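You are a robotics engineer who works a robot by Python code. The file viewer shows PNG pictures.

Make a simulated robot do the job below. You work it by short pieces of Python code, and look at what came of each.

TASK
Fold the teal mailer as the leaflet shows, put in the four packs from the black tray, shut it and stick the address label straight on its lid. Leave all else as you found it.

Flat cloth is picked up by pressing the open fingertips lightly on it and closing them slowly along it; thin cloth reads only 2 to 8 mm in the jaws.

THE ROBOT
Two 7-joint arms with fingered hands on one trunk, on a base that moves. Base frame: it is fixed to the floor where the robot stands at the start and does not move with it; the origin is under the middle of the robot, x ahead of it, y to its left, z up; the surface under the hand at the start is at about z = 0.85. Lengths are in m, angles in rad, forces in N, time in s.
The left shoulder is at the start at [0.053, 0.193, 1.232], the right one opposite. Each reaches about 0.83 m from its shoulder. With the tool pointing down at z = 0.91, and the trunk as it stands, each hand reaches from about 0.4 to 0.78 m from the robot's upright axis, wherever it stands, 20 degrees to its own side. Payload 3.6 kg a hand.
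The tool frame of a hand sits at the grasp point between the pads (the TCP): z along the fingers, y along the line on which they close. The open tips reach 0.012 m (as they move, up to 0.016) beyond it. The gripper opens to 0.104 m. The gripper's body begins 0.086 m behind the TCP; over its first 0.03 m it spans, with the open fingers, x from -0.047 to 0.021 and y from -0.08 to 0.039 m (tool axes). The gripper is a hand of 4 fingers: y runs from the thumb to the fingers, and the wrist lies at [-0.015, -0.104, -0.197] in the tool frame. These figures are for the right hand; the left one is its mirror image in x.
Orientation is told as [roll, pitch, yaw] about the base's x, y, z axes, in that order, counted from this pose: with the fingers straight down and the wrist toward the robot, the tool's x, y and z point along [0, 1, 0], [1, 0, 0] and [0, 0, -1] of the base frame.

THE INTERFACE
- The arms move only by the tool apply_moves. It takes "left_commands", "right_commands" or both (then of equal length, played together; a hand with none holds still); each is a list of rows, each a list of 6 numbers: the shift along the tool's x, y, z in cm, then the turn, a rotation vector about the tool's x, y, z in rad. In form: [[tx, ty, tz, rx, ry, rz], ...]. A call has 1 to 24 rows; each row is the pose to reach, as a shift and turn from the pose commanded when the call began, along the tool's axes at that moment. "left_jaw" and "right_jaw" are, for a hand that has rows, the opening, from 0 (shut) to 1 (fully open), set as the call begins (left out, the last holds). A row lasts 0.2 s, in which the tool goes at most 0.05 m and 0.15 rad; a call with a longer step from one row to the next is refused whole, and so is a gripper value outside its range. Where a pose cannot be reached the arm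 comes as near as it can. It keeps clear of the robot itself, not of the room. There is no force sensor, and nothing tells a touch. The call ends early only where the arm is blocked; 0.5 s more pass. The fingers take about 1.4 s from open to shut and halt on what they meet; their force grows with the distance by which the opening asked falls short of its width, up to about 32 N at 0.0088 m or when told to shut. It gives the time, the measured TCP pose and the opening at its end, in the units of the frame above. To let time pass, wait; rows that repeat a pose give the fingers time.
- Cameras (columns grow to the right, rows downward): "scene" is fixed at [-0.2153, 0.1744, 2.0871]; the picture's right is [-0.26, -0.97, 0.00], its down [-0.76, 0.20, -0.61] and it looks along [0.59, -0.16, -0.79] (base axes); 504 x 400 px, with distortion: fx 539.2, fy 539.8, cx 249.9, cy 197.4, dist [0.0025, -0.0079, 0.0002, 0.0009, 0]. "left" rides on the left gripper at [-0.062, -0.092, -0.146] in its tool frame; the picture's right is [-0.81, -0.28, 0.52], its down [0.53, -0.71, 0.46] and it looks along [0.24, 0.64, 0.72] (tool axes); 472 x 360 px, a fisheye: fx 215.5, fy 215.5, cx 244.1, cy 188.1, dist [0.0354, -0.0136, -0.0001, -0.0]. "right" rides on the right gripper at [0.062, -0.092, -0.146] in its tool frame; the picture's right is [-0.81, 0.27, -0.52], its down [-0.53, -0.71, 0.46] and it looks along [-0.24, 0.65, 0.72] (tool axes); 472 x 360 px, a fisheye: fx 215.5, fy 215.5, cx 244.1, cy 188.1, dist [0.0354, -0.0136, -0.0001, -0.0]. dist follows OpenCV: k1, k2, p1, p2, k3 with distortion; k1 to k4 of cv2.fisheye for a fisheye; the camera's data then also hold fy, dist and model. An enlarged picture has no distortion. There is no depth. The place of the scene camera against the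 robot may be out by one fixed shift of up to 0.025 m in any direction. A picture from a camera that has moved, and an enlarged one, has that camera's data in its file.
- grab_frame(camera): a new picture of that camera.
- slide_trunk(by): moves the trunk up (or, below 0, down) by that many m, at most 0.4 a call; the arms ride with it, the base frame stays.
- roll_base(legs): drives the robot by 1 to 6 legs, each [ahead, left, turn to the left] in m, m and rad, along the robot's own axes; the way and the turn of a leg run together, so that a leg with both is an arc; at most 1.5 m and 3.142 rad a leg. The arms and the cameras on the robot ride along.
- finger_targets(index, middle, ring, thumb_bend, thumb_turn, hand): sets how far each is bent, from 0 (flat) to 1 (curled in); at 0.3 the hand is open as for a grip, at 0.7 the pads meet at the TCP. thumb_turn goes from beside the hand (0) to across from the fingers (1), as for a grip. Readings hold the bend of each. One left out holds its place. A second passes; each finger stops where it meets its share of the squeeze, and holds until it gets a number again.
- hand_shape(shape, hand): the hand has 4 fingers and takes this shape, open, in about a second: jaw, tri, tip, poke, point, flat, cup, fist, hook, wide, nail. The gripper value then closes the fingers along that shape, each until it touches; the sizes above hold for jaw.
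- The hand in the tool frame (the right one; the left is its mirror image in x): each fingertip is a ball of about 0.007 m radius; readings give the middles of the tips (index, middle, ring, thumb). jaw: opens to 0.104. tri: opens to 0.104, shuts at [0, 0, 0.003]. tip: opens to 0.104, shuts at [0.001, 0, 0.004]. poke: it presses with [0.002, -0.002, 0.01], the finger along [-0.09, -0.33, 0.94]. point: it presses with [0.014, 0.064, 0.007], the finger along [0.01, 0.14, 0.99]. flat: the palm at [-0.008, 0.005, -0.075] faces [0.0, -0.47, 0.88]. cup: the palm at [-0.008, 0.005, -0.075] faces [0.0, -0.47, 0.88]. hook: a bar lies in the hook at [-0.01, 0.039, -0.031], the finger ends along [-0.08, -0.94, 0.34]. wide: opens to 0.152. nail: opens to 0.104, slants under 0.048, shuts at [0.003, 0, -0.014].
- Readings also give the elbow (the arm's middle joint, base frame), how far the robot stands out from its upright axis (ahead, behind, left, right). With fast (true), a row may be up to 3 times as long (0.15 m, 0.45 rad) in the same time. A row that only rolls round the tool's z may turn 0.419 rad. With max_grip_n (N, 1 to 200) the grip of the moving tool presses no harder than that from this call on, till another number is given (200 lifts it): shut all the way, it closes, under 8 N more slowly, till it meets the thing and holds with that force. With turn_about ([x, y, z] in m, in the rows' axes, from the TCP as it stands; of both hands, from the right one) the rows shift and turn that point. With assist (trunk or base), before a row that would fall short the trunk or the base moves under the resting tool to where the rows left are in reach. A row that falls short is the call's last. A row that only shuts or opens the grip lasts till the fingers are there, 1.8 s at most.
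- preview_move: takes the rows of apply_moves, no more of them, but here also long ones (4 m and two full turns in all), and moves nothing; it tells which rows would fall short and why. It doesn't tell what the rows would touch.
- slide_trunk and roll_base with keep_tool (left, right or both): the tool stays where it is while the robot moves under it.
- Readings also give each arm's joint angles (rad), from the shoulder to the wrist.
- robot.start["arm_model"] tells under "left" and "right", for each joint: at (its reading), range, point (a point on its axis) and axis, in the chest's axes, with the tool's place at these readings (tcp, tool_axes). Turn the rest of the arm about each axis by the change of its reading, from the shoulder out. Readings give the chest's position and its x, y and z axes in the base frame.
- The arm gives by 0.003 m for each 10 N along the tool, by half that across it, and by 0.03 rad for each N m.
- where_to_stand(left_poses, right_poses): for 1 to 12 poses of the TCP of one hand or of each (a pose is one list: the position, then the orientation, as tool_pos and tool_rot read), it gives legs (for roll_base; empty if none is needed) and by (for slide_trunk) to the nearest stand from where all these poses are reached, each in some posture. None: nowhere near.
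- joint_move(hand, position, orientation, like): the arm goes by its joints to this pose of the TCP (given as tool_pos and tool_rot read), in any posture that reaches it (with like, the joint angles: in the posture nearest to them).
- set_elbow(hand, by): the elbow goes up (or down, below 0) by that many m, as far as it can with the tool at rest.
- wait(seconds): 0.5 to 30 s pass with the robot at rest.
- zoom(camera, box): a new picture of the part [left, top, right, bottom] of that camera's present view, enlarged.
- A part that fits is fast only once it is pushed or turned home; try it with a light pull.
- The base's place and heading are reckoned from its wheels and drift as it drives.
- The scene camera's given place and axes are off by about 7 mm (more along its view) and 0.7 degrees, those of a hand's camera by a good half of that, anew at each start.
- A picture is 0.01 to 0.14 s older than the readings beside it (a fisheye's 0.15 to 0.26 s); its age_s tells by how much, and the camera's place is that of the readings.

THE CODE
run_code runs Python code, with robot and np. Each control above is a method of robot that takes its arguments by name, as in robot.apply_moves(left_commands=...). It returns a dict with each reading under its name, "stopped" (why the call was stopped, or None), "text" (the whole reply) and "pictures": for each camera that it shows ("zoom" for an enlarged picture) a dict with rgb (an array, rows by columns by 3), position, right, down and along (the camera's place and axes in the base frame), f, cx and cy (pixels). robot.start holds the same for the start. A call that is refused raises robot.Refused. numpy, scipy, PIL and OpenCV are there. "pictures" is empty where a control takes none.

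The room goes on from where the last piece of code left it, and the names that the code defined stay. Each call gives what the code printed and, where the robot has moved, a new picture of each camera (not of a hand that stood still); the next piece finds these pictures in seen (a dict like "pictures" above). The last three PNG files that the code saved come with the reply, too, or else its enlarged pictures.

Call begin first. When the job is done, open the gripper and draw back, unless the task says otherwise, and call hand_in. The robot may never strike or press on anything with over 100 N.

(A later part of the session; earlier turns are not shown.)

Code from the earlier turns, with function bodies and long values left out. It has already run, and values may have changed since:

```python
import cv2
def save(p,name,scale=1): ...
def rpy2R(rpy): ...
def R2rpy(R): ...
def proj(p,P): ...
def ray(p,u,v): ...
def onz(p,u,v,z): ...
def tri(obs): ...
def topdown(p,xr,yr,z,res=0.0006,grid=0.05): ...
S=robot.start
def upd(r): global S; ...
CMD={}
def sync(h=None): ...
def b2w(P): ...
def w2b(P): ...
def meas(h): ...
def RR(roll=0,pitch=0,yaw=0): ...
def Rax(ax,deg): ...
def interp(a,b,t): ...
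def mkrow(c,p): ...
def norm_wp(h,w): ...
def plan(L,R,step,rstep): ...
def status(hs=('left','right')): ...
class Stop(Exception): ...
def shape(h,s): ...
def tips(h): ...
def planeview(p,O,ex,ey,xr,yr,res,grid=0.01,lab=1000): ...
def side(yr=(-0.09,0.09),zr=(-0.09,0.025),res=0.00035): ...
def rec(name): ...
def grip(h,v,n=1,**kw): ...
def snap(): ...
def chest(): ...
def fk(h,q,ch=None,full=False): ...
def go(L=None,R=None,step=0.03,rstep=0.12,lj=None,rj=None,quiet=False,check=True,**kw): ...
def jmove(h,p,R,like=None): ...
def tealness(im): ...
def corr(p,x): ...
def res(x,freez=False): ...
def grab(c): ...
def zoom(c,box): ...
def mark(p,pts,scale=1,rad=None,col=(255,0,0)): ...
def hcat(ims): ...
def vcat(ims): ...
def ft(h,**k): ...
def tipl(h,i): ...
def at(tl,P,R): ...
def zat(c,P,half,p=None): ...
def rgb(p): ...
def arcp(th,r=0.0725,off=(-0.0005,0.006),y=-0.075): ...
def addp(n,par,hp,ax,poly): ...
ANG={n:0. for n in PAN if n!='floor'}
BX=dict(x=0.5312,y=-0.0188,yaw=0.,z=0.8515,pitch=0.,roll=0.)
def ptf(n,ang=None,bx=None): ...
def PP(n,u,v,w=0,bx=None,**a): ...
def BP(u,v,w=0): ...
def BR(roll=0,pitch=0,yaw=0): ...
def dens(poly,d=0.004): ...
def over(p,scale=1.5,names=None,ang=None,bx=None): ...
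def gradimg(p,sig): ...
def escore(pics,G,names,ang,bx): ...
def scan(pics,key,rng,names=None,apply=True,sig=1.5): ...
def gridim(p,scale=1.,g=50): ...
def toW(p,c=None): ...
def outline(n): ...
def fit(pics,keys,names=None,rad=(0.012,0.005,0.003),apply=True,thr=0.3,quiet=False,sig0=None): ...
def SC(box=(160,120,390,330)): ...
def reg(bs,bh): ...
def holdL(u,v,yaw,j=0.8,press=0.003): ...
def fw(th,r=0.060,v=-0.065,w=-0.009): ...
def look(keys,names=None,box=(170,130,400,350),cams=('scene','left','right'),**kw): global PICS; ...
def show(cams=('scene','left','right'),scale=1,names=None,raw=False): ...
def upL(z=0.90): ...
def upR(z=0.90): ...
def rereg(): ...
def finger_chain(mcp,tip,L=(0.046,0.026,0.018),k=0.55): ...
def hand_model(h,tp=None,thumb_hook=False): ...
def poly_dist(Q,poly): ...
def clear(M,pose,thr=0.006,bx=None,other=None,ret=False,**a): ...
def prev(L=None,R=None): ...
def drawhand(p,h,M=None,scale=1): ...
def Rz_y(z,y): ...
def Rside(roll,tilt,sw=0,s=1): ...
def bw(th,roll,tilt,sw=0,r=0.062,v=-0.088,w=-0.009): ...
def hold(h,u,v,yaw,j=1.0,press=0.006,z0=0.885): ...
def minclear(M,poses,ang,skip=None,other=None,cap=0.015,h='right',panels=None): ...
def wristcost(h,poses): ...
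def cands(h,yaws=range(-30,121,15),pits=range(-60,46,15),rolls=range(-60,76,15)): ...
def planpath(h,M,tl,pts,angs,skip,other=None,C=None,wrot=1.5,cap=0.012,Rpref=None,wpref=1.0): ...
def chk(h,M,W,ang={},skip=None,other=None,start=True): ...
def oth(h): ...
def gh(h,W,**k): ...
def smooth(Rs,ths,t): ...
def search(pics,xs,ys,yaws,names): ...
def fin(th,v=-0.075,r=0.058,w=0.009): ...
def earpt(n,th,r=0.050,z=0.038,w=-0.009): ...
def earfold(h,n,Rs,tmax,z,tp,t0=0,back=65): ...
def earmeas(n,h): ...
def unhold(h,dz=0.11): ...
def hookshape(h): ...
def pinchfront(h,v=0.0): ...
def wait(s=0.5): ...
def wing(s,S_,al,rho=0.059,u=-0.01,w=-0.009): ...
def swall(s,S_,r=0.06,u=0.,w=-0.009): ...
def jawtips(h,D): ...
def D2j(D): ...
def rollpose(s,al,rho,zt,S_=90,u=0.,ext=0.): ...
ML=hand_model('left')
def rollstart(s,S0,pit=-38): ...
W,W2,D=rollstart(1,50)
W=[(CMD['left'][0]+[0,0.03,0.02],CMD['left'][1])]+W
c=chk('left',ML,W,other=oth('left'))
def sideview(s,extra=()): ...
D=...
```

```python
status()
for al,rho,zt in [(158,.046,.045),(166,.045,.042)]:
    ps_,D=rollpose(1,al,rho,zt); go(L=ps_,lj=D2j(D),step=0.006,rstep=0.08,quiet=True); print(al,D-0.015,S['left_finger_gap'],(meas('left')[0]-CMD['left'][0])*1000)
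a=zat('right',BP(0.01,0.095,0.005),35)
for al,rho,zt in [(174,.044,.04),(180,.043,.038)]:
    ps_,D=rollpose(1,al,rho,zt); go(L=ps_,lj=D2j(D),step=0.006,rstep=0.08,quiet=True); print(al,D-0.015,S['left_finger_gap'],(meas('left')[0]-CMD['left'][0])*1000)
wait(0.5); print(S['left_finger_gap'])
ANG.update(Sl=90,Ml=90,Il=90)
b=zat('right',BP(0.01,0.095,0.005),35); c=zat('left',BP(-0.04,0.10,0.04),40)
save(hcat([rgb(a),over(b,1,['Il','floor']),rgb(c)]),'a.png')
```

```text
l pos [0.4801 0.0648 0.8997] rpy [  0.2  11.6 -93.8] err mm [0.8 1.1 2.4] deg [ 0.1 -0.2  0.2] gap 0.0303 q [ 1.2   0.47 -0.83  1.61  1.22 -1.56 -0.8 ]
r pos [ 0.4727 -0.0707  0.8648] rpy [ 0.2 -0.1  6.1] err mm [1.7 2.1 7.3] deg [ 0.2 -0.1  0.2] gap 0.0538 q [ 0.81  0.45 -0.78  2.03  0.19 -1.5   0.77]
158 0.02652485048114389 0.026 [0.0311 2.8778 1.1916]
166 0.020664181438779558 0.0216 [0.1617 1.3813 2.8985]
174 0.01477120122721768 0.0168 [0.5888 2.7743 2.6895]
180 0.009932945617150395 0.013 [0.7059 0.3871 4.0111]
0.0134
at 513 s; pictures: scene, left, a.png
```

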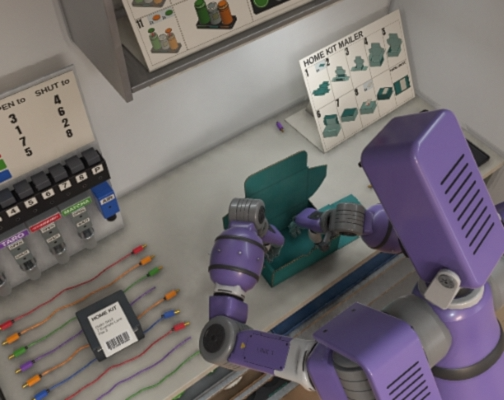

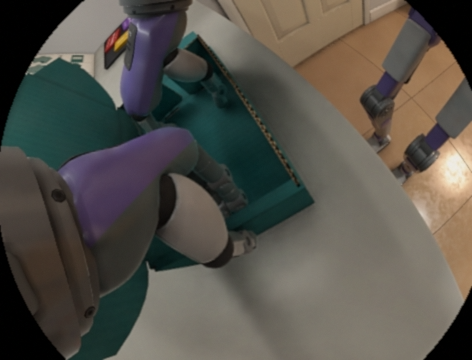

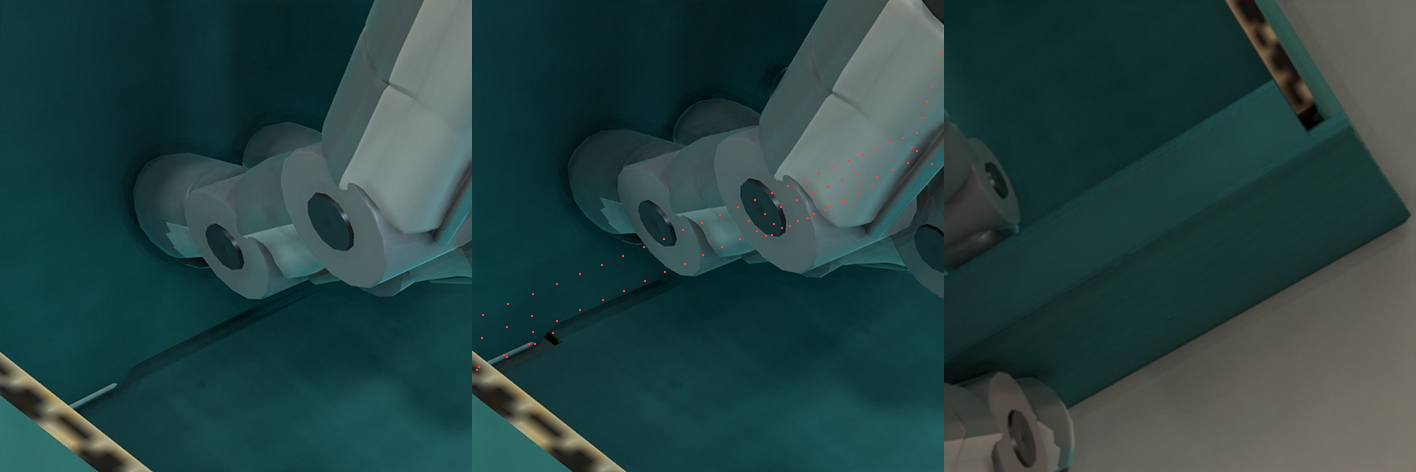

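```python
P_=BP(-0.02,0.10,0.003)
grip('left',0.03,n=3); print(S['left_finger_gap']); a=zat('right',P_,22)
grip('left',0.0,n=3); print(S['left_finger_gap']); b=zat('right',P_,22); status(['left'])
grip('left',0.22,n=3); wait(0.5); print(S['left_finger_gap']); c=zat('right',P_,22)
save(hcat([rgb(a),rgb(b),rgb(c)]),'a.png')
```

```text
0.01
0.0092
l pos [0.482  0.0739 0.8903] rpy [  0.3  18.9 -93.8] err mm [ 2.  -0.5  1.7] deg [-0.9 -0.2  0.1] gap 0.0092 q [ 1.24  0.45 -0.9   1.6   1.14 -1.61 -0.76]
0.0225
at 517 s; pictures: scene, left, a.png
```

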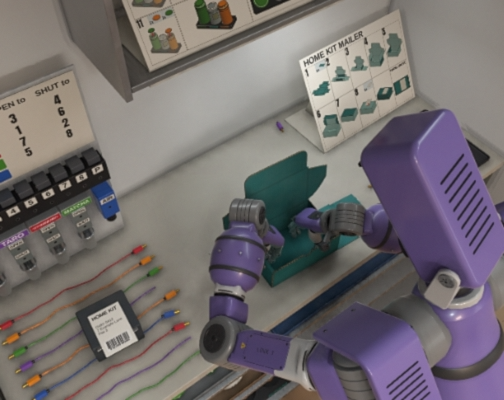

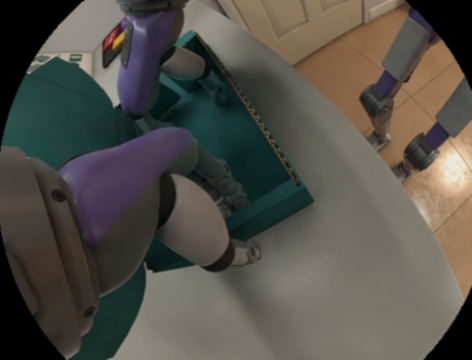

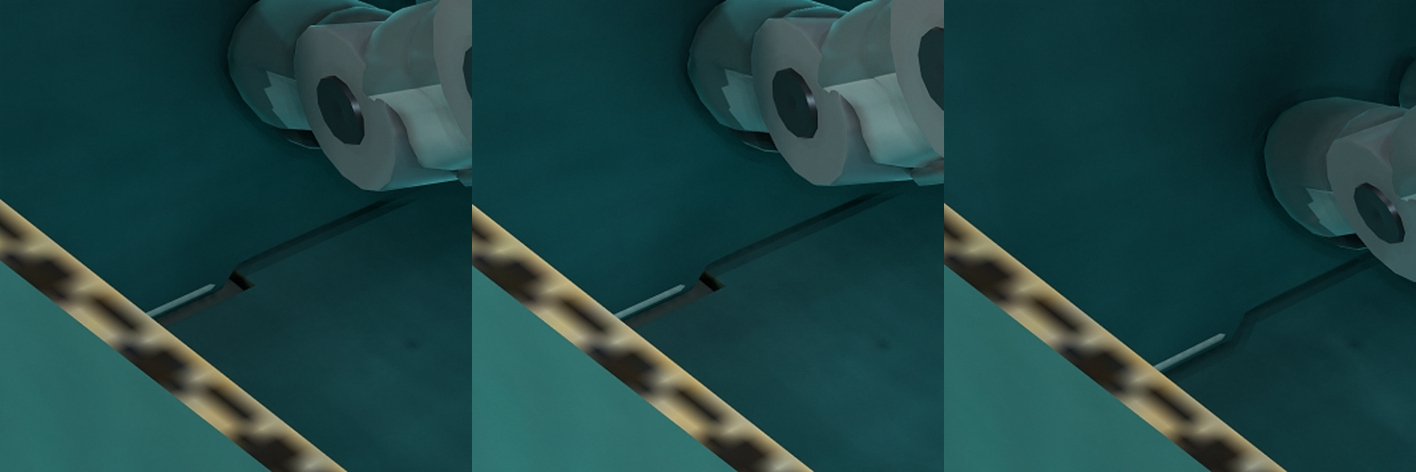

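```python
def toB(P):
    R,t=ptf('floor'); return (np.asarray(P)-t)@R
def onplane(p,u,v,P0,n):
    d=ray(p,u,v); n=np.asarray(n,float); return p['position']+d*((P0-p['position'])@n)/(d@n)
Rf=ptf('floor')[0]
print('slot near corner',toB(onz(b,250,287,0.8525)),'far',toB(onz(b,236,270,0.8525)))
for vv in (0.0995,0.101,0.1025):
    print(vv,'tab',toB(onplane(b,212,287,BP(0,vv),Rf[:,1])),'edge',toB(onplane(b,300,236,BP(0,vv),Rf[:,1])))
print(toB(b['position']))
save(hcat([cv2.convertScaleAbs(cv2.resize(x['rgb'][170:370,110:400],None,fx=2.4,fy=2.4,interpolation=cv2.INTER_CUBIC),alpha=2.5) for x in (b,c)]),'a.png')
```

```text
slot near corner [-0.0229  0.0975  0.001 ] far [-0.0224  0.1     0.001 ]
0.0995 tab [-0.0256  0.0995  0.0007] edge [-0.0148  0.0995  0.0026]
0.101 tab [-0.0245  0.101  -0.0017] edge [-0.0134  0.101   0.0002]
0.1025 tab [-0.0233  0.1025 -0.0041] edge [-0.0121  0.1025 -0.0022]
[-0.1022  0.0015  0.1572]
at 517 s; pictures: a.png
```

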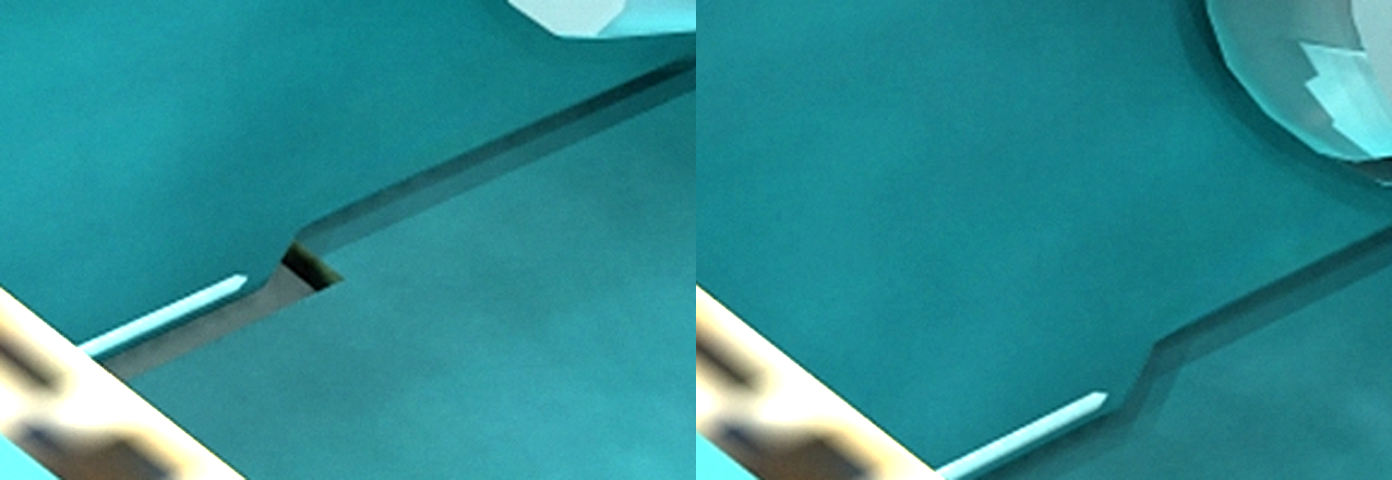

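```python
def tabview(c='right',s=1):
    z=zat(c,BP(-0.022,0.099*s,0.003),12); return cv2.convertScaleAbs(z['rgb'][60:400],alpha=2.2)
ims=[]
grip('left',0.02,n=3); print(S['left_finger_gap']); ims.append(tabview())
go(L=(CMD['left'][0]+[0,0,-0.005],None),step=0.002); ims.append(tabview())
go(L=(CMD['left'][0]+[0,0,-0.004],None),step=0.002); ims.append(tabview())
save(hcat(ims),'a.png')
```

```text
0.0139
l pos [0.4807 0.0772 0.8889] rpy [  0.3  19.4 -94.2] err mm [0.7 2.8 5.3] deg [-0.4 -0.2 -0.2] gap 0.0138 q [ 1.23  0.45 -0.9   1.6   1.13 -1.61 -0.77]
l pos [0.4806 0.0769 0.8872] rpy [  0.3  19.3 -93.9] err mm [0.6 2.5 7.6] deg [-0.4 -0.3  0. ] gap 0.0138 q [ 1.23  0.45 -0.9   1.6   1.13 -1.6  -0.77]
at 520 s; pictures: scene, left, a.png
```

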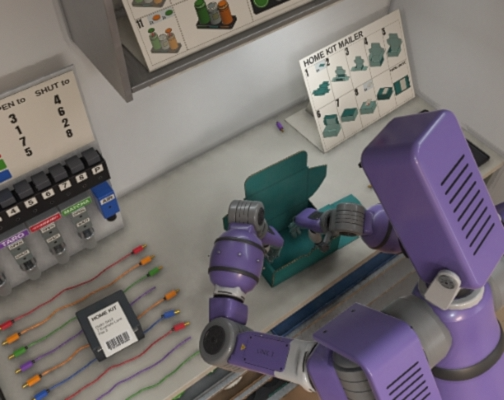

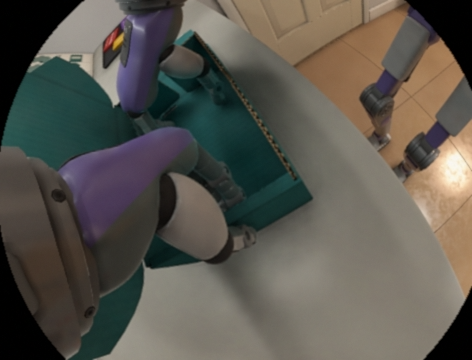

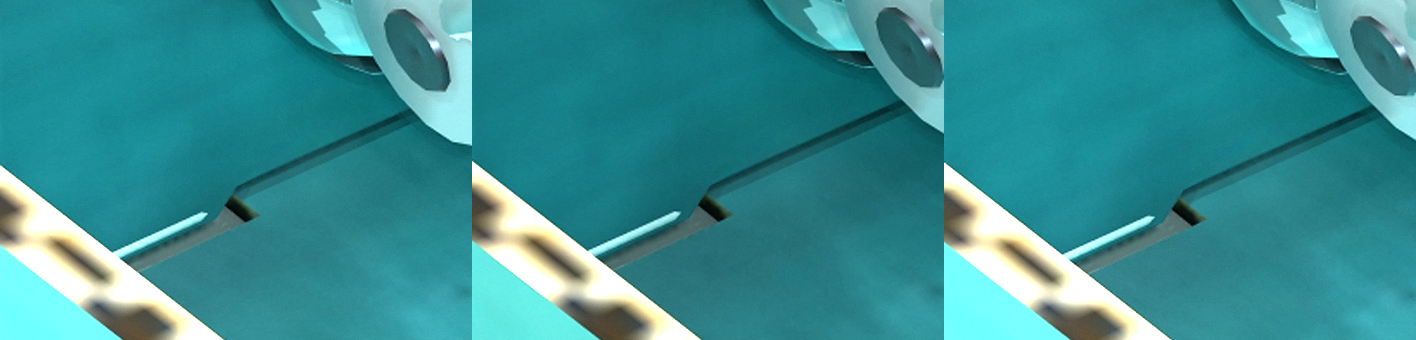

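```python
go(L=(CMD['left'][0]+[0,0,0.008],None),step=0.003,quiet=True)
z1=zat('right',BP(-0.062,0.103,0.07),14); z2=zat('left',BP(-0.062,0.103,0.07),14); z3=zat('right',BP(0.06,0.103,0.07),14); z4=zat('scene',BP(-0.062,0.103,0.06),20)
br=lambda z,a=1.6: cv2.convertScaleAbs(rgb(z),alpha=a)
save(vcat([hcat([br(z1),br(z2,2.2)]),hcat([br(z3),br(z4)])]),'a.png')
```

```text
at 521 s; pictures: scene, a.png
```

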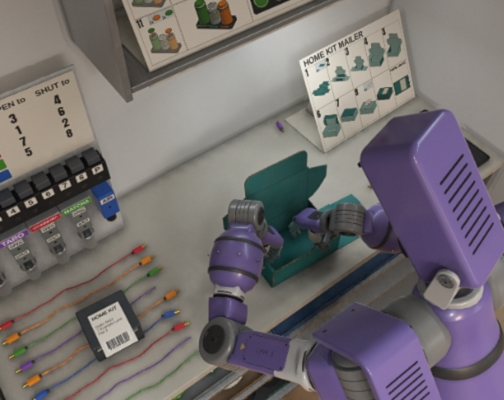

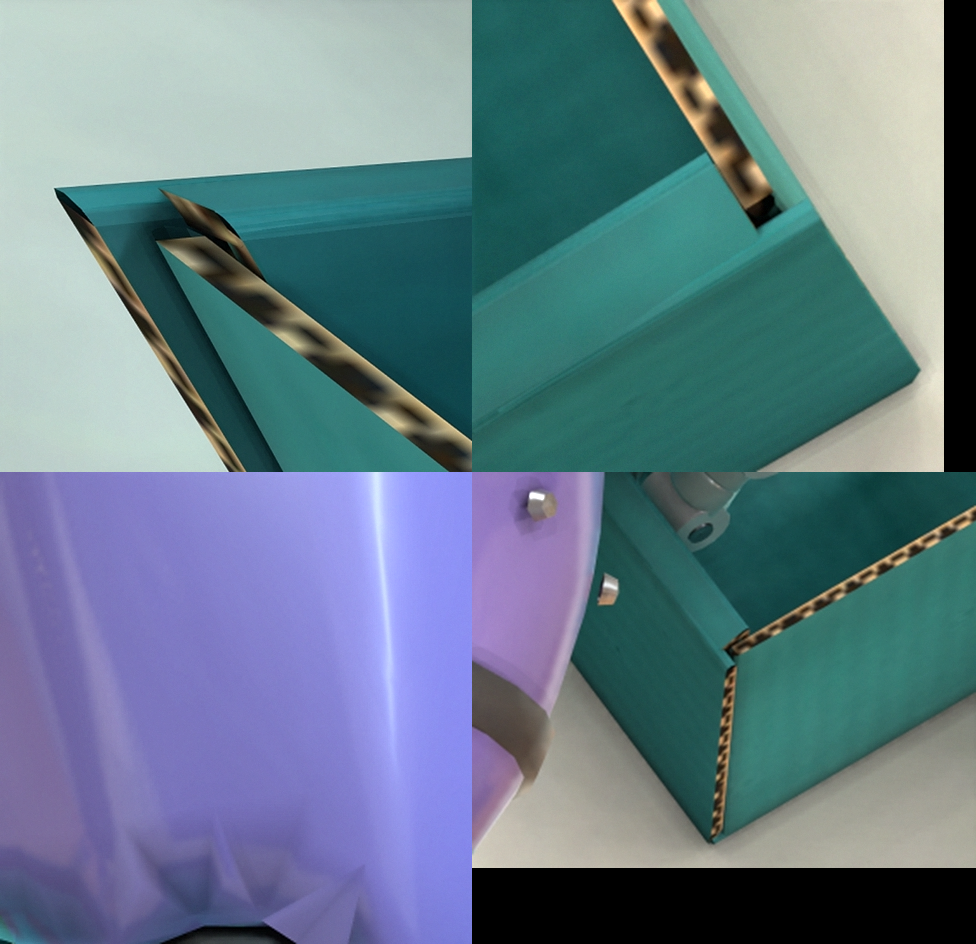

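```python
for nm,(u,v),uu in [('strip outer',(160,189),-0.064),('strip inner',(222,213),-0.064),('inner wall top',(240,238),-0.064),('outer wall corner',(55,189),-0.068),('front wall end outer',(157,240),-0.0682),('front wall end inner',(205,237),-0.0664)]:
    print(nm,toB(onplane(z1,u,v,BP(uu,0),Rf[:,0])))
print(toB(tri([(z1,160,189),(z2,758-472,232)])[0]),tri([(z1,160,189),(z2,758-472,232)])[1])
print(toB(tri([(z1,230,222),(z2,710-472,155)])[0]),tri([(z1,230,222),(z2,710-472,155)])[1])
print(toB(tri([(z1,55,189),(z2,815-472,205)])[0]))
look(None); fit(list(PICS.values()),['x','y','yaw','B','lid','F'],rad=(0.006,0.003),apply=False)
```

```text
strip outer [-0.064   0.1071  0.0717]
strip inner [-0.064   0.1009  0.0747]
inner wall top [-0.064   0.1002  0.0734]
outer wall corner [-0.068   0.1094  0.0705]
front wall end outer [-0.0682  0.0994  0.0746]
front wall end inner [-0.0664  0.0982  0.0754]
[-0.0651  0.1055  0.073 ] [np.float64(0.0005406363603656716), np.float64(0.0005406363603656237)]
[-0.0651  0.0993  0.0754] [np.float64(0.0006380822744549816), np.float64(0.0006380822744549082)]
[-0.0696  0.1061  0.0732]
{'x': 0.4799, 'y': -0.0293, 'yaw': -4.0, 'B': 85.1, 'lid': 0.7, 'F': 91.2} n 1139 in 605
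at 521 s; pictures: 985_zoom.png
```

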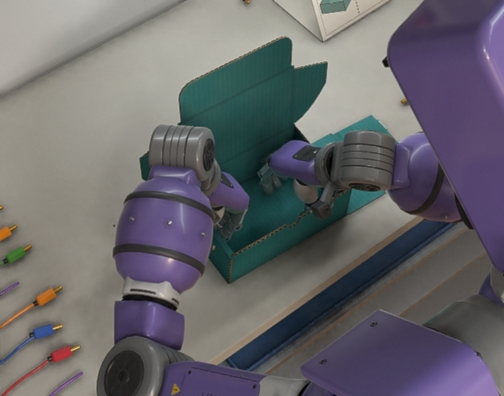

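```python
grip('left',0.05,n=2)
unhold('right',0.11); shape('right','poke'); wait(1)
PK=tipl('right',0).copy(); MR=hand_model('right'); ML=hand_model('left'); print(S['right_fingertips'])
look(None); fit(list(PICS.values()),['x','y','yaw','B','F'],rad=(0.006,0.003))
def ridgeR(h,M,tl,s,u):
    fd=np.array([-0.09*(1 if h=='right' else -1),-0.33,0.94]); C=[c for c in cands(h,pits=range(-60,31,10),rolls=range(-30,46,10)) if (BR(*c)@fd)[2]<-np.cos(np.radians(22))]
    n='l' if s>0 else 'r'
    return planpath(h,M,tl,[BP(u,0.1015*s,0.082)],[{}],(['S'+n,'M'+n,'I'+n,'eF'+n],['idxT']),other=oth(h),C=C,cap=0.015)[0]
Rp=ridgeR('right',MR,PK,1,-0.047)
ps_=at(PK,BP(-0.047,0.1015,0.082),Rp); print(clear(MR,ps_,thr=0.01,other=oth('right')))
prev(R=[at(PK,BP(-0.055,0.07,0.12),Rp),ps_,at(PK,BP(-0.047,0.1015,0.07),Rp)])
```

```text
[[0.0023, 0.0003, 0.0035], [-0.0086, -0.0036, -0.0469], [-0.0252, -0.0071, -0.0544], [0.006, -0.0036, -0.0408]]
{'x': 0.4868, 'y': -0.0318, 'yaw': -0.6, 'B': 89.0, 'F': 92.4} n 717 in 276
[((10, -40, -30), -2)]
eFl/idxT:6 Sl/idxT:3 Ml/idxT:1 Il/idxT:1 other:palm/midP:13
reach ok
at 526 s; pictures: scene, right, 995_zoom.png
```

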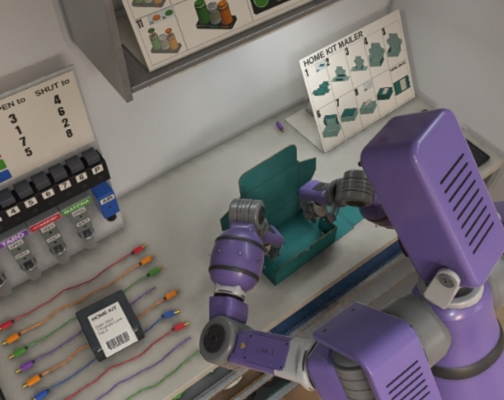

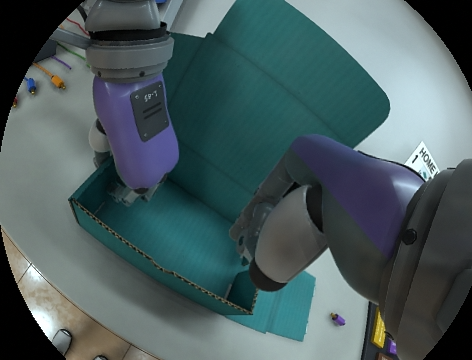

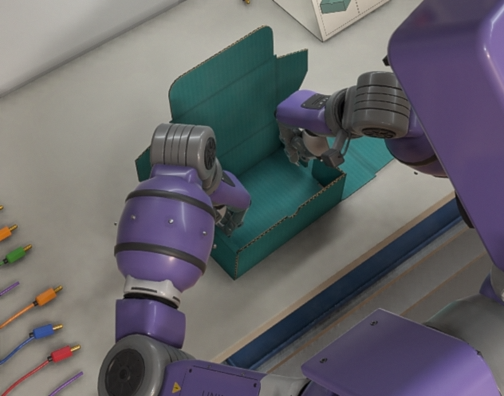

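```python
ANG.update(B=85,F=91,Ml=65,Il=115)
search([PICS['scene'],PICS['right']],np.arange(0.47,0.51,0.005),np.arange(-0.05,-0.015,0.005),np.arange(-4,12,2.),['Sr','Ir','F','lid','T','Dr','Dl'])
fit(list(PICS.values()),['x','y','z','yaw','roll','pitch','B','F'],rad=(0.008,0.005,0.003)); show(); status()
```

```text
(np.float64(1210.8806626651842), np.float64(0.495), np.float64(-0.030000000000000013), np.float64(2.0))
{'x': 0.4916, 'y': -0.032, 'z': 0.8528, 'yaw': 2.1, 'roll': 0.3, 'pitch': 0.7, 'B': 82.6, 'F': 90.1} n 1259 in 670
l pos [0.4807 0.0738 0.8891] rpy [  0.2  19.4 -94. ] err mm [ 0.6 -0.7  1.5] deg [-0.3 -0.2 -0. ] gap 0.0132 q [ 1.23  0.45 -0.9   1.6   1.13 -1.61 -0.76]
r pos [ 0.47   -0.0716  0.9818] rpy [-0.1 -0.1  6.2] err mm [-1.   1.3  0.3] deg [-0.1 -0.1  0.3] gap 0.0 q [ 1.01  0.39 -0.68  2.18  0.36 -1.85  0.75]
at 526 s; pictures: a.png
```

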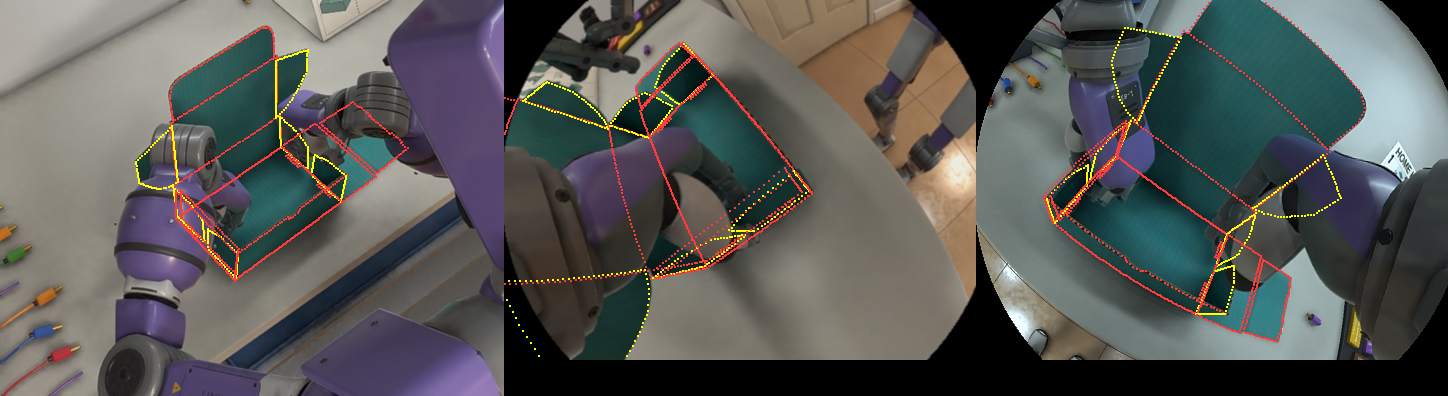

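```python
BX.update(z=0.8515,roll=0,pitch=0)
for c in [(10,-40,-30),(10,-40,0),(20,-35,0),(25,-35,15),(15,-35,30),(0,-35,45),(25,-20,0),(30,-30,0)]:
    R=BR(*c); ps_=at(PK,BP(-0.051,0.1015,0.082),R); print(c,(R@[-0.09,-0.33,0.94]).round(2),clear(MR,ps_,thr=0.0,other=oth('right')),(ps_[0]+R@[-0.015,-0.104,-0.197]).round(2),end=' '); prev(R=[at(PK,BP(-0.07,0.05,0.13),R),ps_,at(PK,BP(-0.051,0.1015,0.07),R)])
```

```text
(10, -40, -30) [ 0.35 -0.1  -0.93] Ml/idxT:-2 Il/idxT:-2 other:palm/midP:15 [0.23 0.12 1.02] reach ok
(10, -40, 0) [ 0.35  0.09 -0.93] Ml/idxT:-2 Il/idxT:-2 other:palm/midP:6 [0.23 0.01 1.02] reach ok
(20, -35, 0) [ 0.25  0.25 -0.94] Ml/idxT:-2 Il/idxT:-2 other:palm/midP:0 [ 0.25 -0.02  1.02] reach ok
(25, -35, 15) [ 0.14  0.37 -0.92] Ml/idxT:-2 Il/idxT:-2 other:palm/ringP:-9 [ 0.29 -0.08  1.02] reach ok
(15, -35, 30) [ 0.14  0.27 -0.95] Ml/idxT:-2 Il/idxT:-2 other:palm/ringP:-13 [ 0.31 -0.09  1.03] reach ok
(0, -35, 45) [ 0.25  0.14 -0.96] Ml/idxT:-2 Il/idxT:-2 other:palm/ringP:-9 [ 0.31 -0.09  1.04] reach ok
(25, -20, 0) [-0.02  0.32 -0.95] Ml/idxT:-2 Il/idxT:-2 other:palm/midP:-9 [ 0.28 -0.04  1.06] reach ok
(30, -30, 0) [ 0.13  0.4  -0.91] Ml/idxT:-2 Il/idxT:-2 other:palm/midP:-5 [ 0.27 -0.05  1.02] reach ok
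at 526 s; pictures: scene
```

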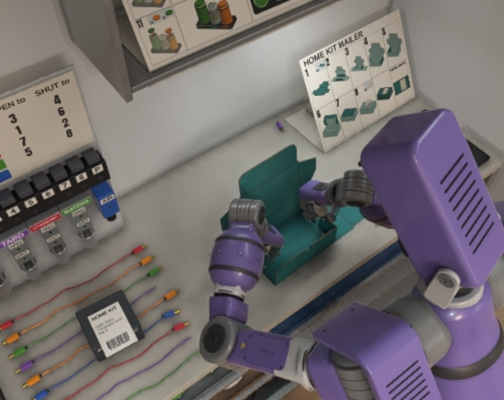

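```python
pc=CMD['left'][0]; Rl0=CMD['left'][1]
go(L=(pc+[0,0,-0.001],Rax(Rl0[:,0],0)@RR(0,6,-94)),rstep=0.05,quiet=True)
shape('right','point'); wait(1); TP=tipl('right',0).copy(); MR=hand_model('right'); ML=hand_model('left')
look(None); fit(list(PICS.values()),['x','y','z','yaw','roll','B','F'],rad=(0.008,0.004,0.003)); status(['left'])
fd=np.array([0.05,0.42,0.9])
C=[c for c in cands('right',yaws=range(0,76,15),pits=range(-20,41,10),rolls=range(-30,46,10)) if (BR(*c)@fd)[2]<-np.cos(np.radians(22))]
Rp=planpath('right',MR,TP,[BP(-0.047,0.1015,0.082)],[{}],(['Sl','Ml','Il','eFl'],['idxT']),other=oth('right'),C=C,cap=0.012)[0]
W_=[at(TP,BP(-0.07,0.02,0.15),Rp),at(TP,BP(-0.052,0.085,0.10),Rp),at(TP,BP(-0.047,0.1015,0.088),Rp)]
print(chk('right',MR,W_,other=oth('right'),skip=(['Sl','Ml','Il','eFl'],['idxT'])),Rp@fd)
```

```text
{'x': 0.4935, 'y': -0.034, 'z': 0.8521, 'yaw': 2.9, 'roll': 0.1, 'B': 81.4, 'F': 91.2} n 1322 in 760
l pos [0.4812 0.0735 0.8881] rpy [  0.2   6.  -93.9] err mm [ 1.2 -0.9  1.5] deg [ 0.  -0.2  0.1] gap 0.012 q [ 1.14  0.51 -0.78  1.59  1.29 -1.49 -0.89]
[((-20, 20, 45), 0)]
[30, 0, -2] [ 0.2604 -0.1008 -0.9544]
at 530 s; pictures: scene, left, 1013_zoom.png
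```

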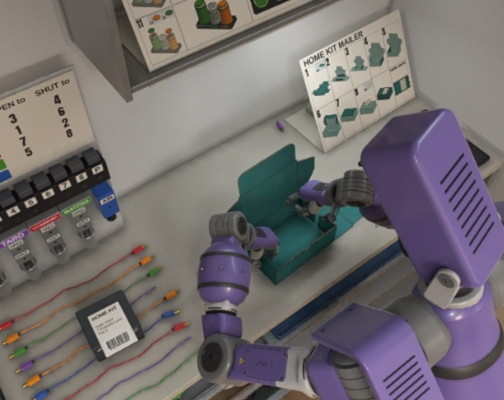

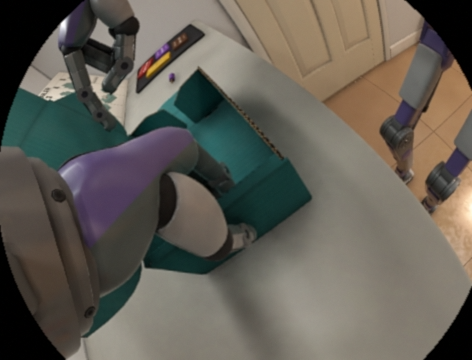

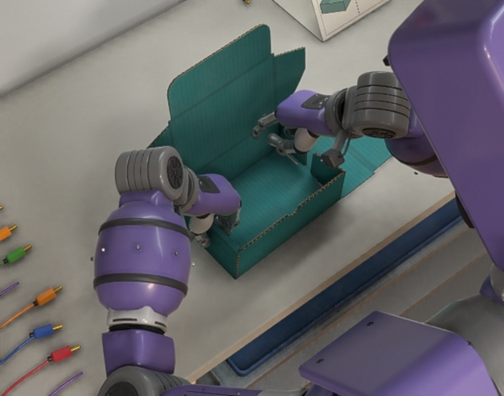

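```python
BX.update(z=0.8515,roll=0)
grip('left',0.02,n=2)
go(R=W_,quiet=True,step=0.02)
def br(z,a=1.6): return cv2.convertScaleAbs(rgb(z),alpha=a)
a=mark(zat('left',BP(-0.05,0.102,0.075),22),tips('right')[0],1,0.007); b=mark(zat('right',BP(-0.05,0.102,0.075),22),[BP(-0.047,0.1015,0.076),BP(-0.064,0.1003,0.076),BP(-0.064,0.108,0.073)],1)
print(toB(tips('right')[0]),S['left_finger_gap'])
save(hcat([br(a),br(b),br(zat('scene',BP(-0.05,0.102,0.075),20))]),'a.png')
```

```text
[-0.047   0.1023  0.0886] 0.0106
at 534 s; pictures: scene, right, a.png
```

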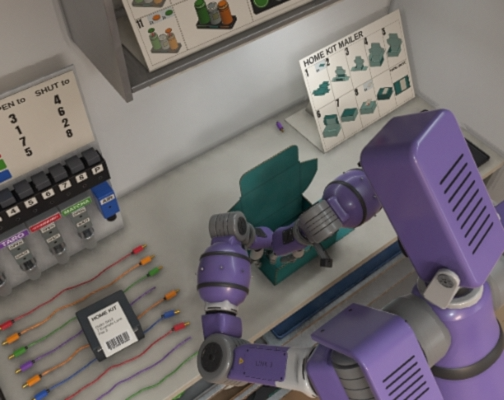

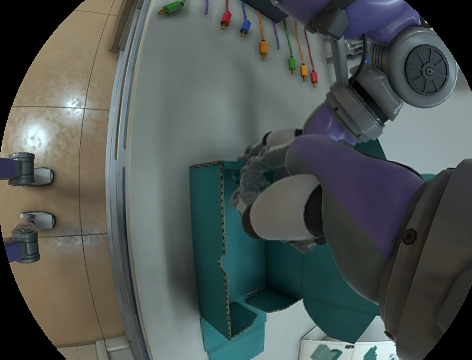

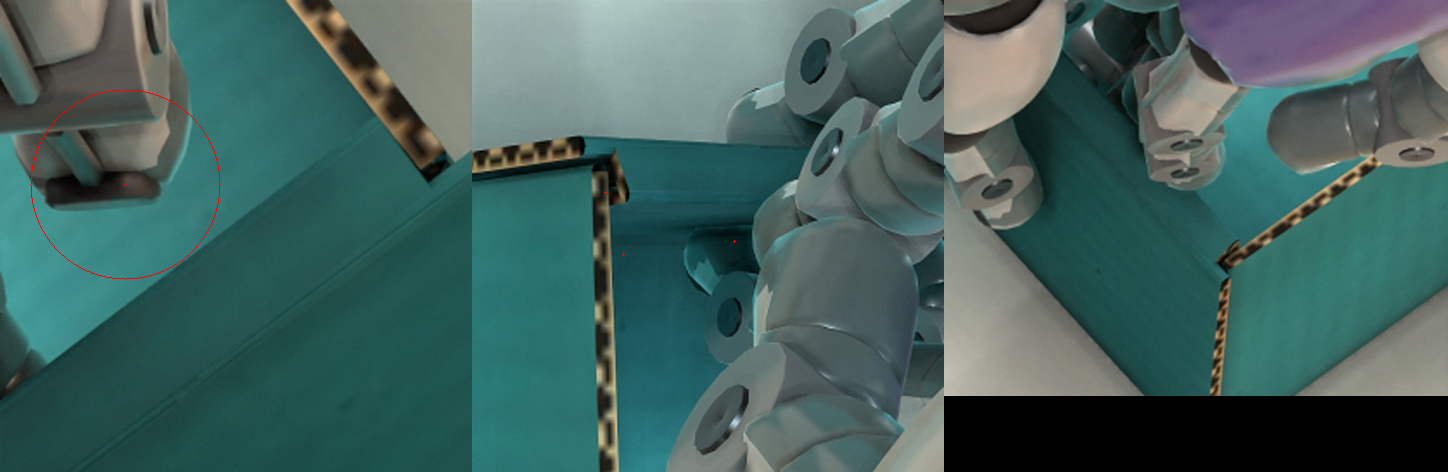

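```python
za=zat('left',BP(-0.05,0.102,0.075),22); zb=zat('right',BP(-0.05,0.102,0.075),22)
for nm,ua,ub in [('outer',(432,183),(141,153)),('inner',(380,122),(157,197)),('front wall end',(440,160),(127,168))]:
    X,e=tri([(za,*ua),(zb,*ub)]); print(nm,toB(X),e)
print(toB(tips('left')),toB(tips('right')[0]))
```

```text
outer [-0.065   0.112   0.0774] [np.float64(0.0006281952705029652), np.float64(0.0006281952705028209)]
inner [-0.0648  0.1066  0.0801] [np.float64(0.0006440662646060372), np.float64(0.0006440662646059359)]
front wall end [-0.0665  0.1102  0.0766] [np.float64(0.0006433388777617947), np.float64(0.0006433388777619764)]
[[-0.0146  0.0964  0.0326]
 [ 0.0031  0.0952  0.034 ]
 [ 0.0199  0.0963  0.0362]
 [-0.0064  0.1143  0.0349]] [-0.047   0.1023  0.0886]
at 534 s; pictures: 1028_zoom.png, 1030_zoom.png
```

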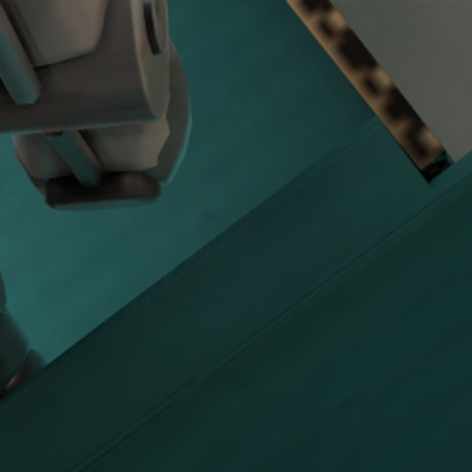

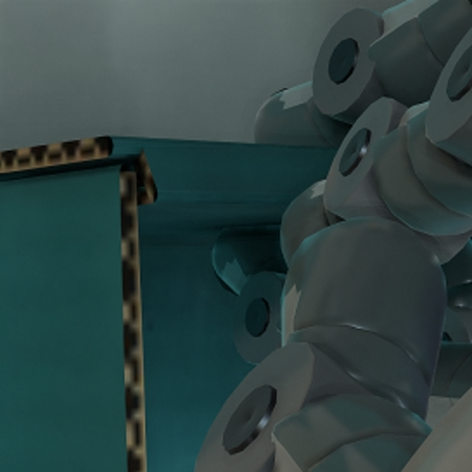

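```python
go(L=(CMD['left'][0]+[0,0,-0.004],None),R=at(TP,BP(-0.047,0.1075,0.088),Rp),step=0.002,quiet=True)
ims=[]
for zz in (0.081,0.075,0.069):
    go(R=at(TP,BP(-0.047,0.1075,zz),Rp),step=0.002,quiet=True)
    print(zz,toB(tips('right')[0]),(meas('right')[0]-CMD['right'][0])*1000,tipl('right',0),S['left_finger_gap'])
    ims.append(vcat([br(zat('right',BP(-0.055,0.105,0.075),16))[60:360],br(zat('left',BP(-0.05,0.105,0.075),22))[60:400]]))
save(hcat(ims),'a.png')
```

```text
0.081 [-0.0486  0.1088  0.0824] [-1.5669  1.0196  1.2909] [0.014  0.0627 0.0003] 0.0097
0.075 [-0.0476  0.11    0.0801] [-0.9356  2.5981  3.1909] [ 0.0131  0.0621 -0.0002] 0.0097
0.069 [-0.0457  0.1101  0.0784] [1.1442 3.4894 6.0909] [0.0128 0.061  0.0001] 0.0106
at 538 s; pictures: scene, right, a.png
```

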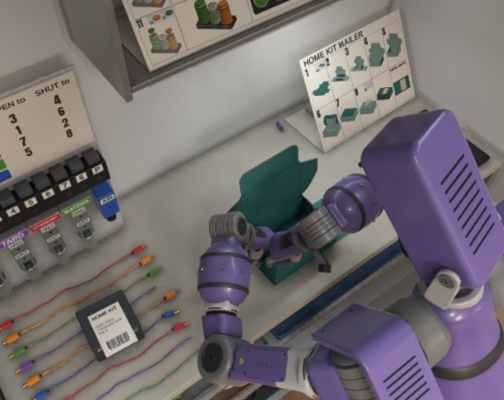

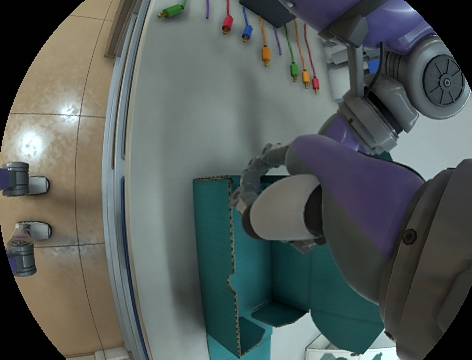

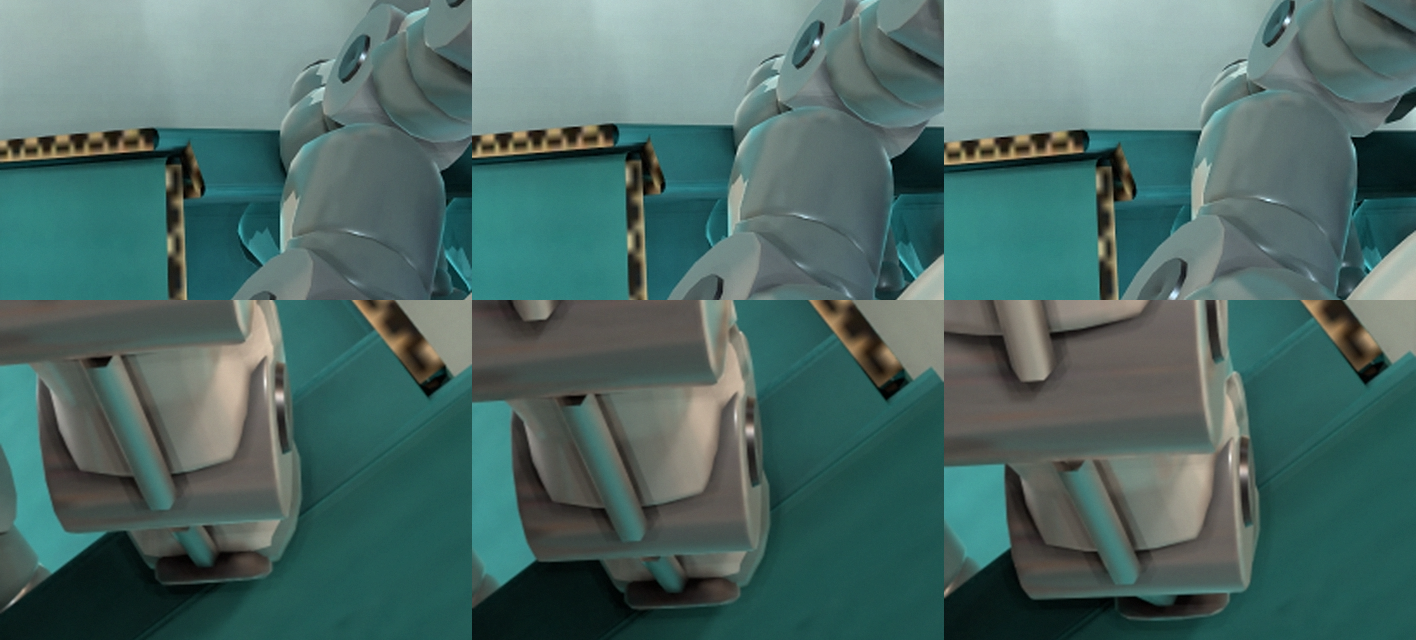

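```python
ims=[]
for j in (0.09,0.13,0.18,0.3):
    grip('left',j,n=3)
    print(j,toB(tips('right')[0]),(meas('right')[0]-CMD['right'][0])*1000,S['left_finger_gap'])
    ims.append(vcat([br(zat('right',BP(-0.055,0.105,0.075),16))[60:360,:360],br(zat('left',BP(-0.05,0.105,0.06),45))[40:440,:360]]))
save(hcat(ims),'a.png')
```

```text
0.09 [-0.0473  0.1155  0.0699] [-0.1     1.7253  0.6909] 0.0104
0.13 [-0.0471  0.1079  0.0701] [-0.1928  1.2239  0.2909] 0.0133
0.18 [-0.0462  0.1087  0.0695] [ 1.5342  1.5025 -0.0091] 0.019
0.3 [-0.0446  0.11    0.0692] [ 1.8127  1.3911 -0.2091] 0.0316
at 544 s; pictures: scene, right, left, a.png
```

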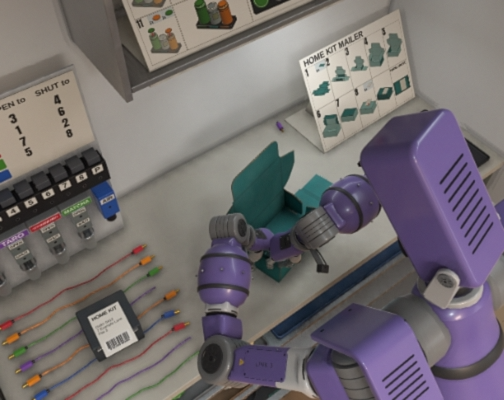

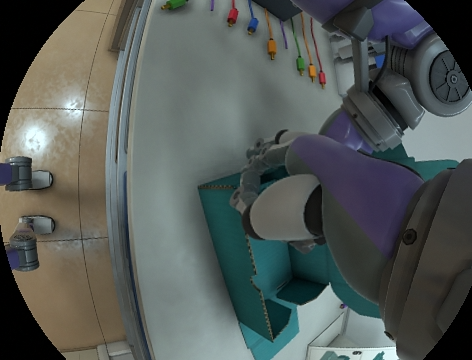

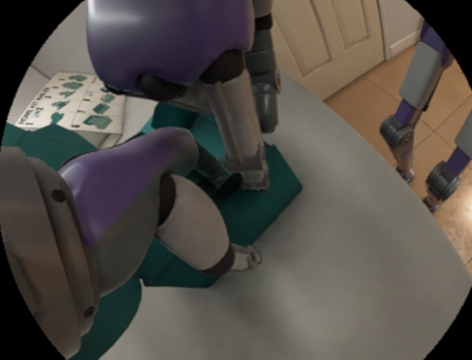

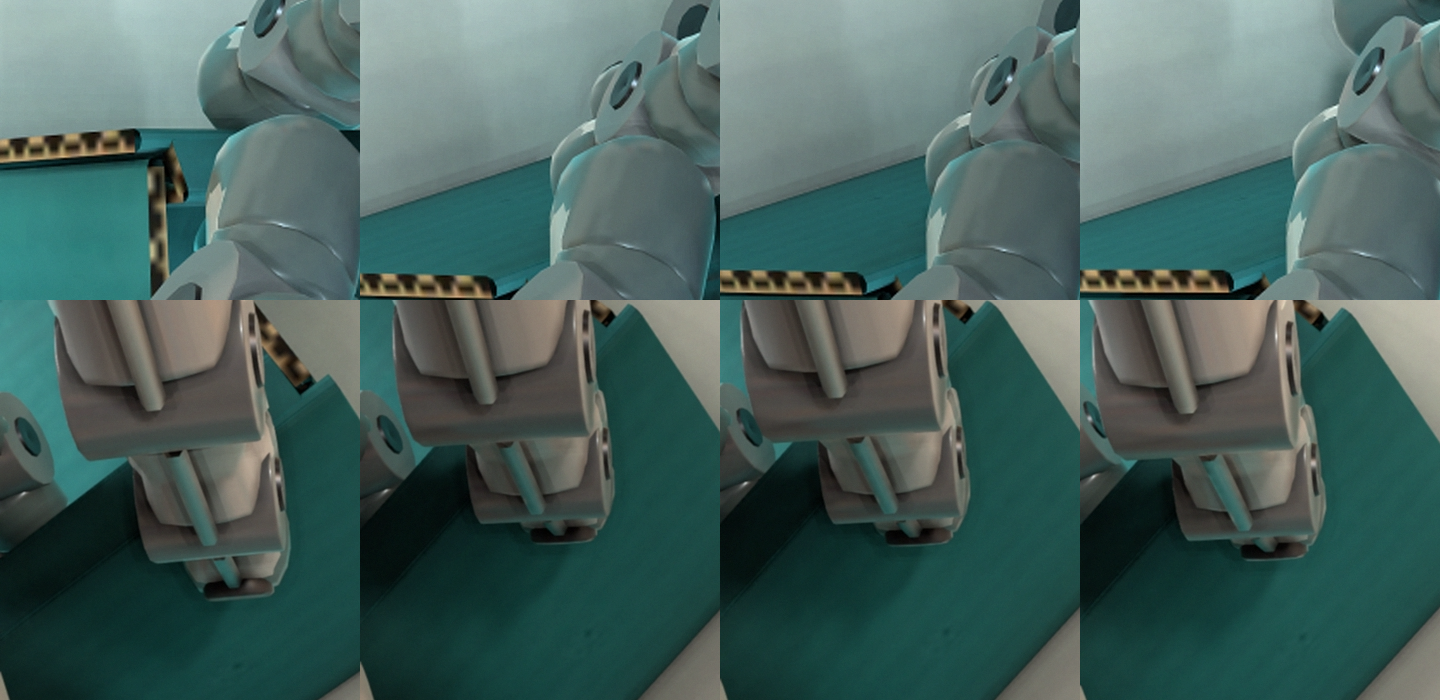

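```python
go(R=[at(TP,BP(-0.05,0.112,0.10),Rp),at(TP,BP(-0.07,0.03,0.15),Rp)],quiet=True)
go(R=([0.44,-0.13,0.99],RR(10,0,30)),quiet=True)
look(None)
search([PICS['scene'],PICS['right']],np.arange(0.49,0.55,0.006),np.arange(-0.05,-0.01,0.006),np.arange(8,28,2.5),['Sr','Ir','F','lid','T','Dr','Dl'])
fit(list(PICS.values()),['x','y','z','yaw','roll','pitch','B','F'],rad=(0.008,0.005,0.003))
save(hcat([over(PICS['scene'],1),br(zat('right',BP(0,0.09,0.03),45)),br(zat('left',BP(-0.03,0.1,0.05),55))]),'a.png')
```

```text
(np.float64(1401.3284731944386), np.float64(0.514), np.float64(-0.014000000000000012), np.float64(13.0))
{'x': 0.5109, 'y': -0.0151, 'z': 0.8526, 'yaw': 13.8, 'roll': 0.0, 'pitch': -0.5, 'B': 81.9, 'F': 91.7} n 1297 in 781
at 548 s; pictures: scene, right, a.png
```

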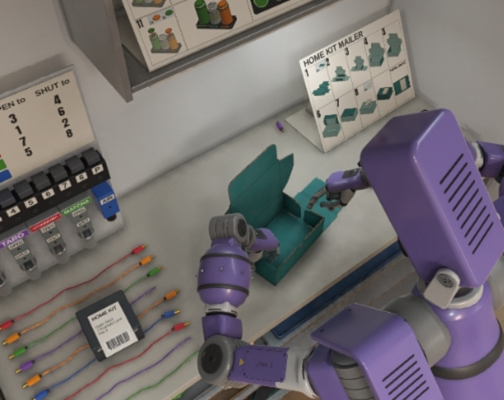

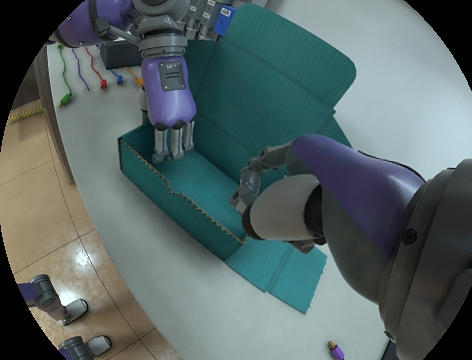

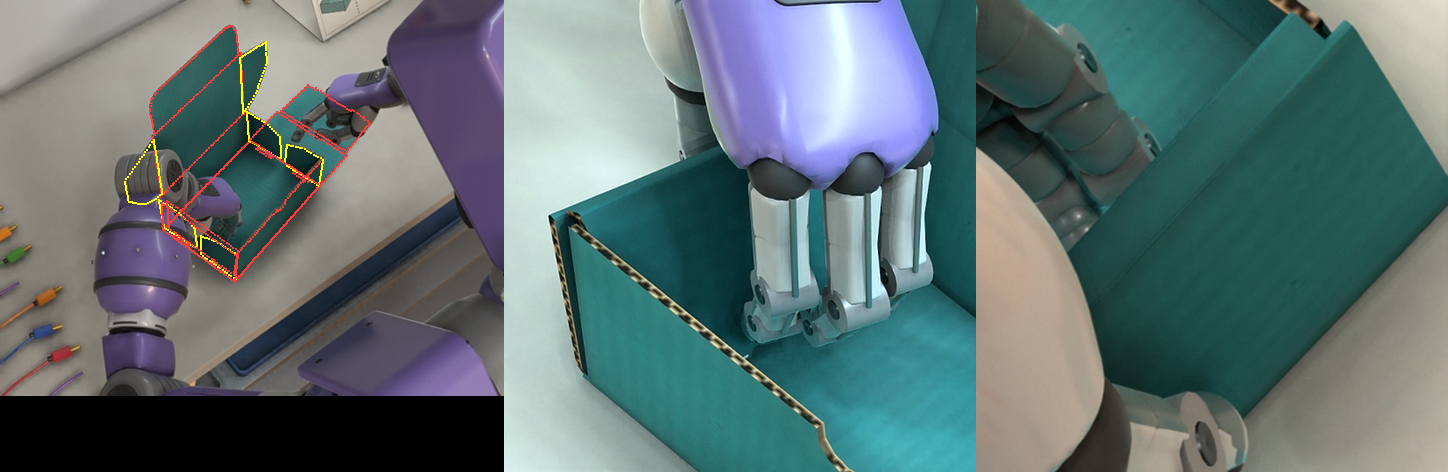

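```python
grip('left',0.6,n=3); wait(0.5)
a=br(zat('right',BP(0,0.09,0.03),45))
go(L=(CMD['left'][0]+[0,0,0.08],None),step=0.015,quiet=True)
look(['x','y','yaw','B','F'],rad=(0.008,0.004))
save(hcat([a,br(zat('right',BP(0,0.09,0.03),40)),br(zat('left',BP(0,0.1,0.05),55))]),'a.png')
```

```text
{'x': 0.5102, 'y': -0.0147, 'yaw': 13.8, 'B': 81.9, 'F': 91.3} n 1287 in 669
at 551 s; pictures: scene, left, a.png
```

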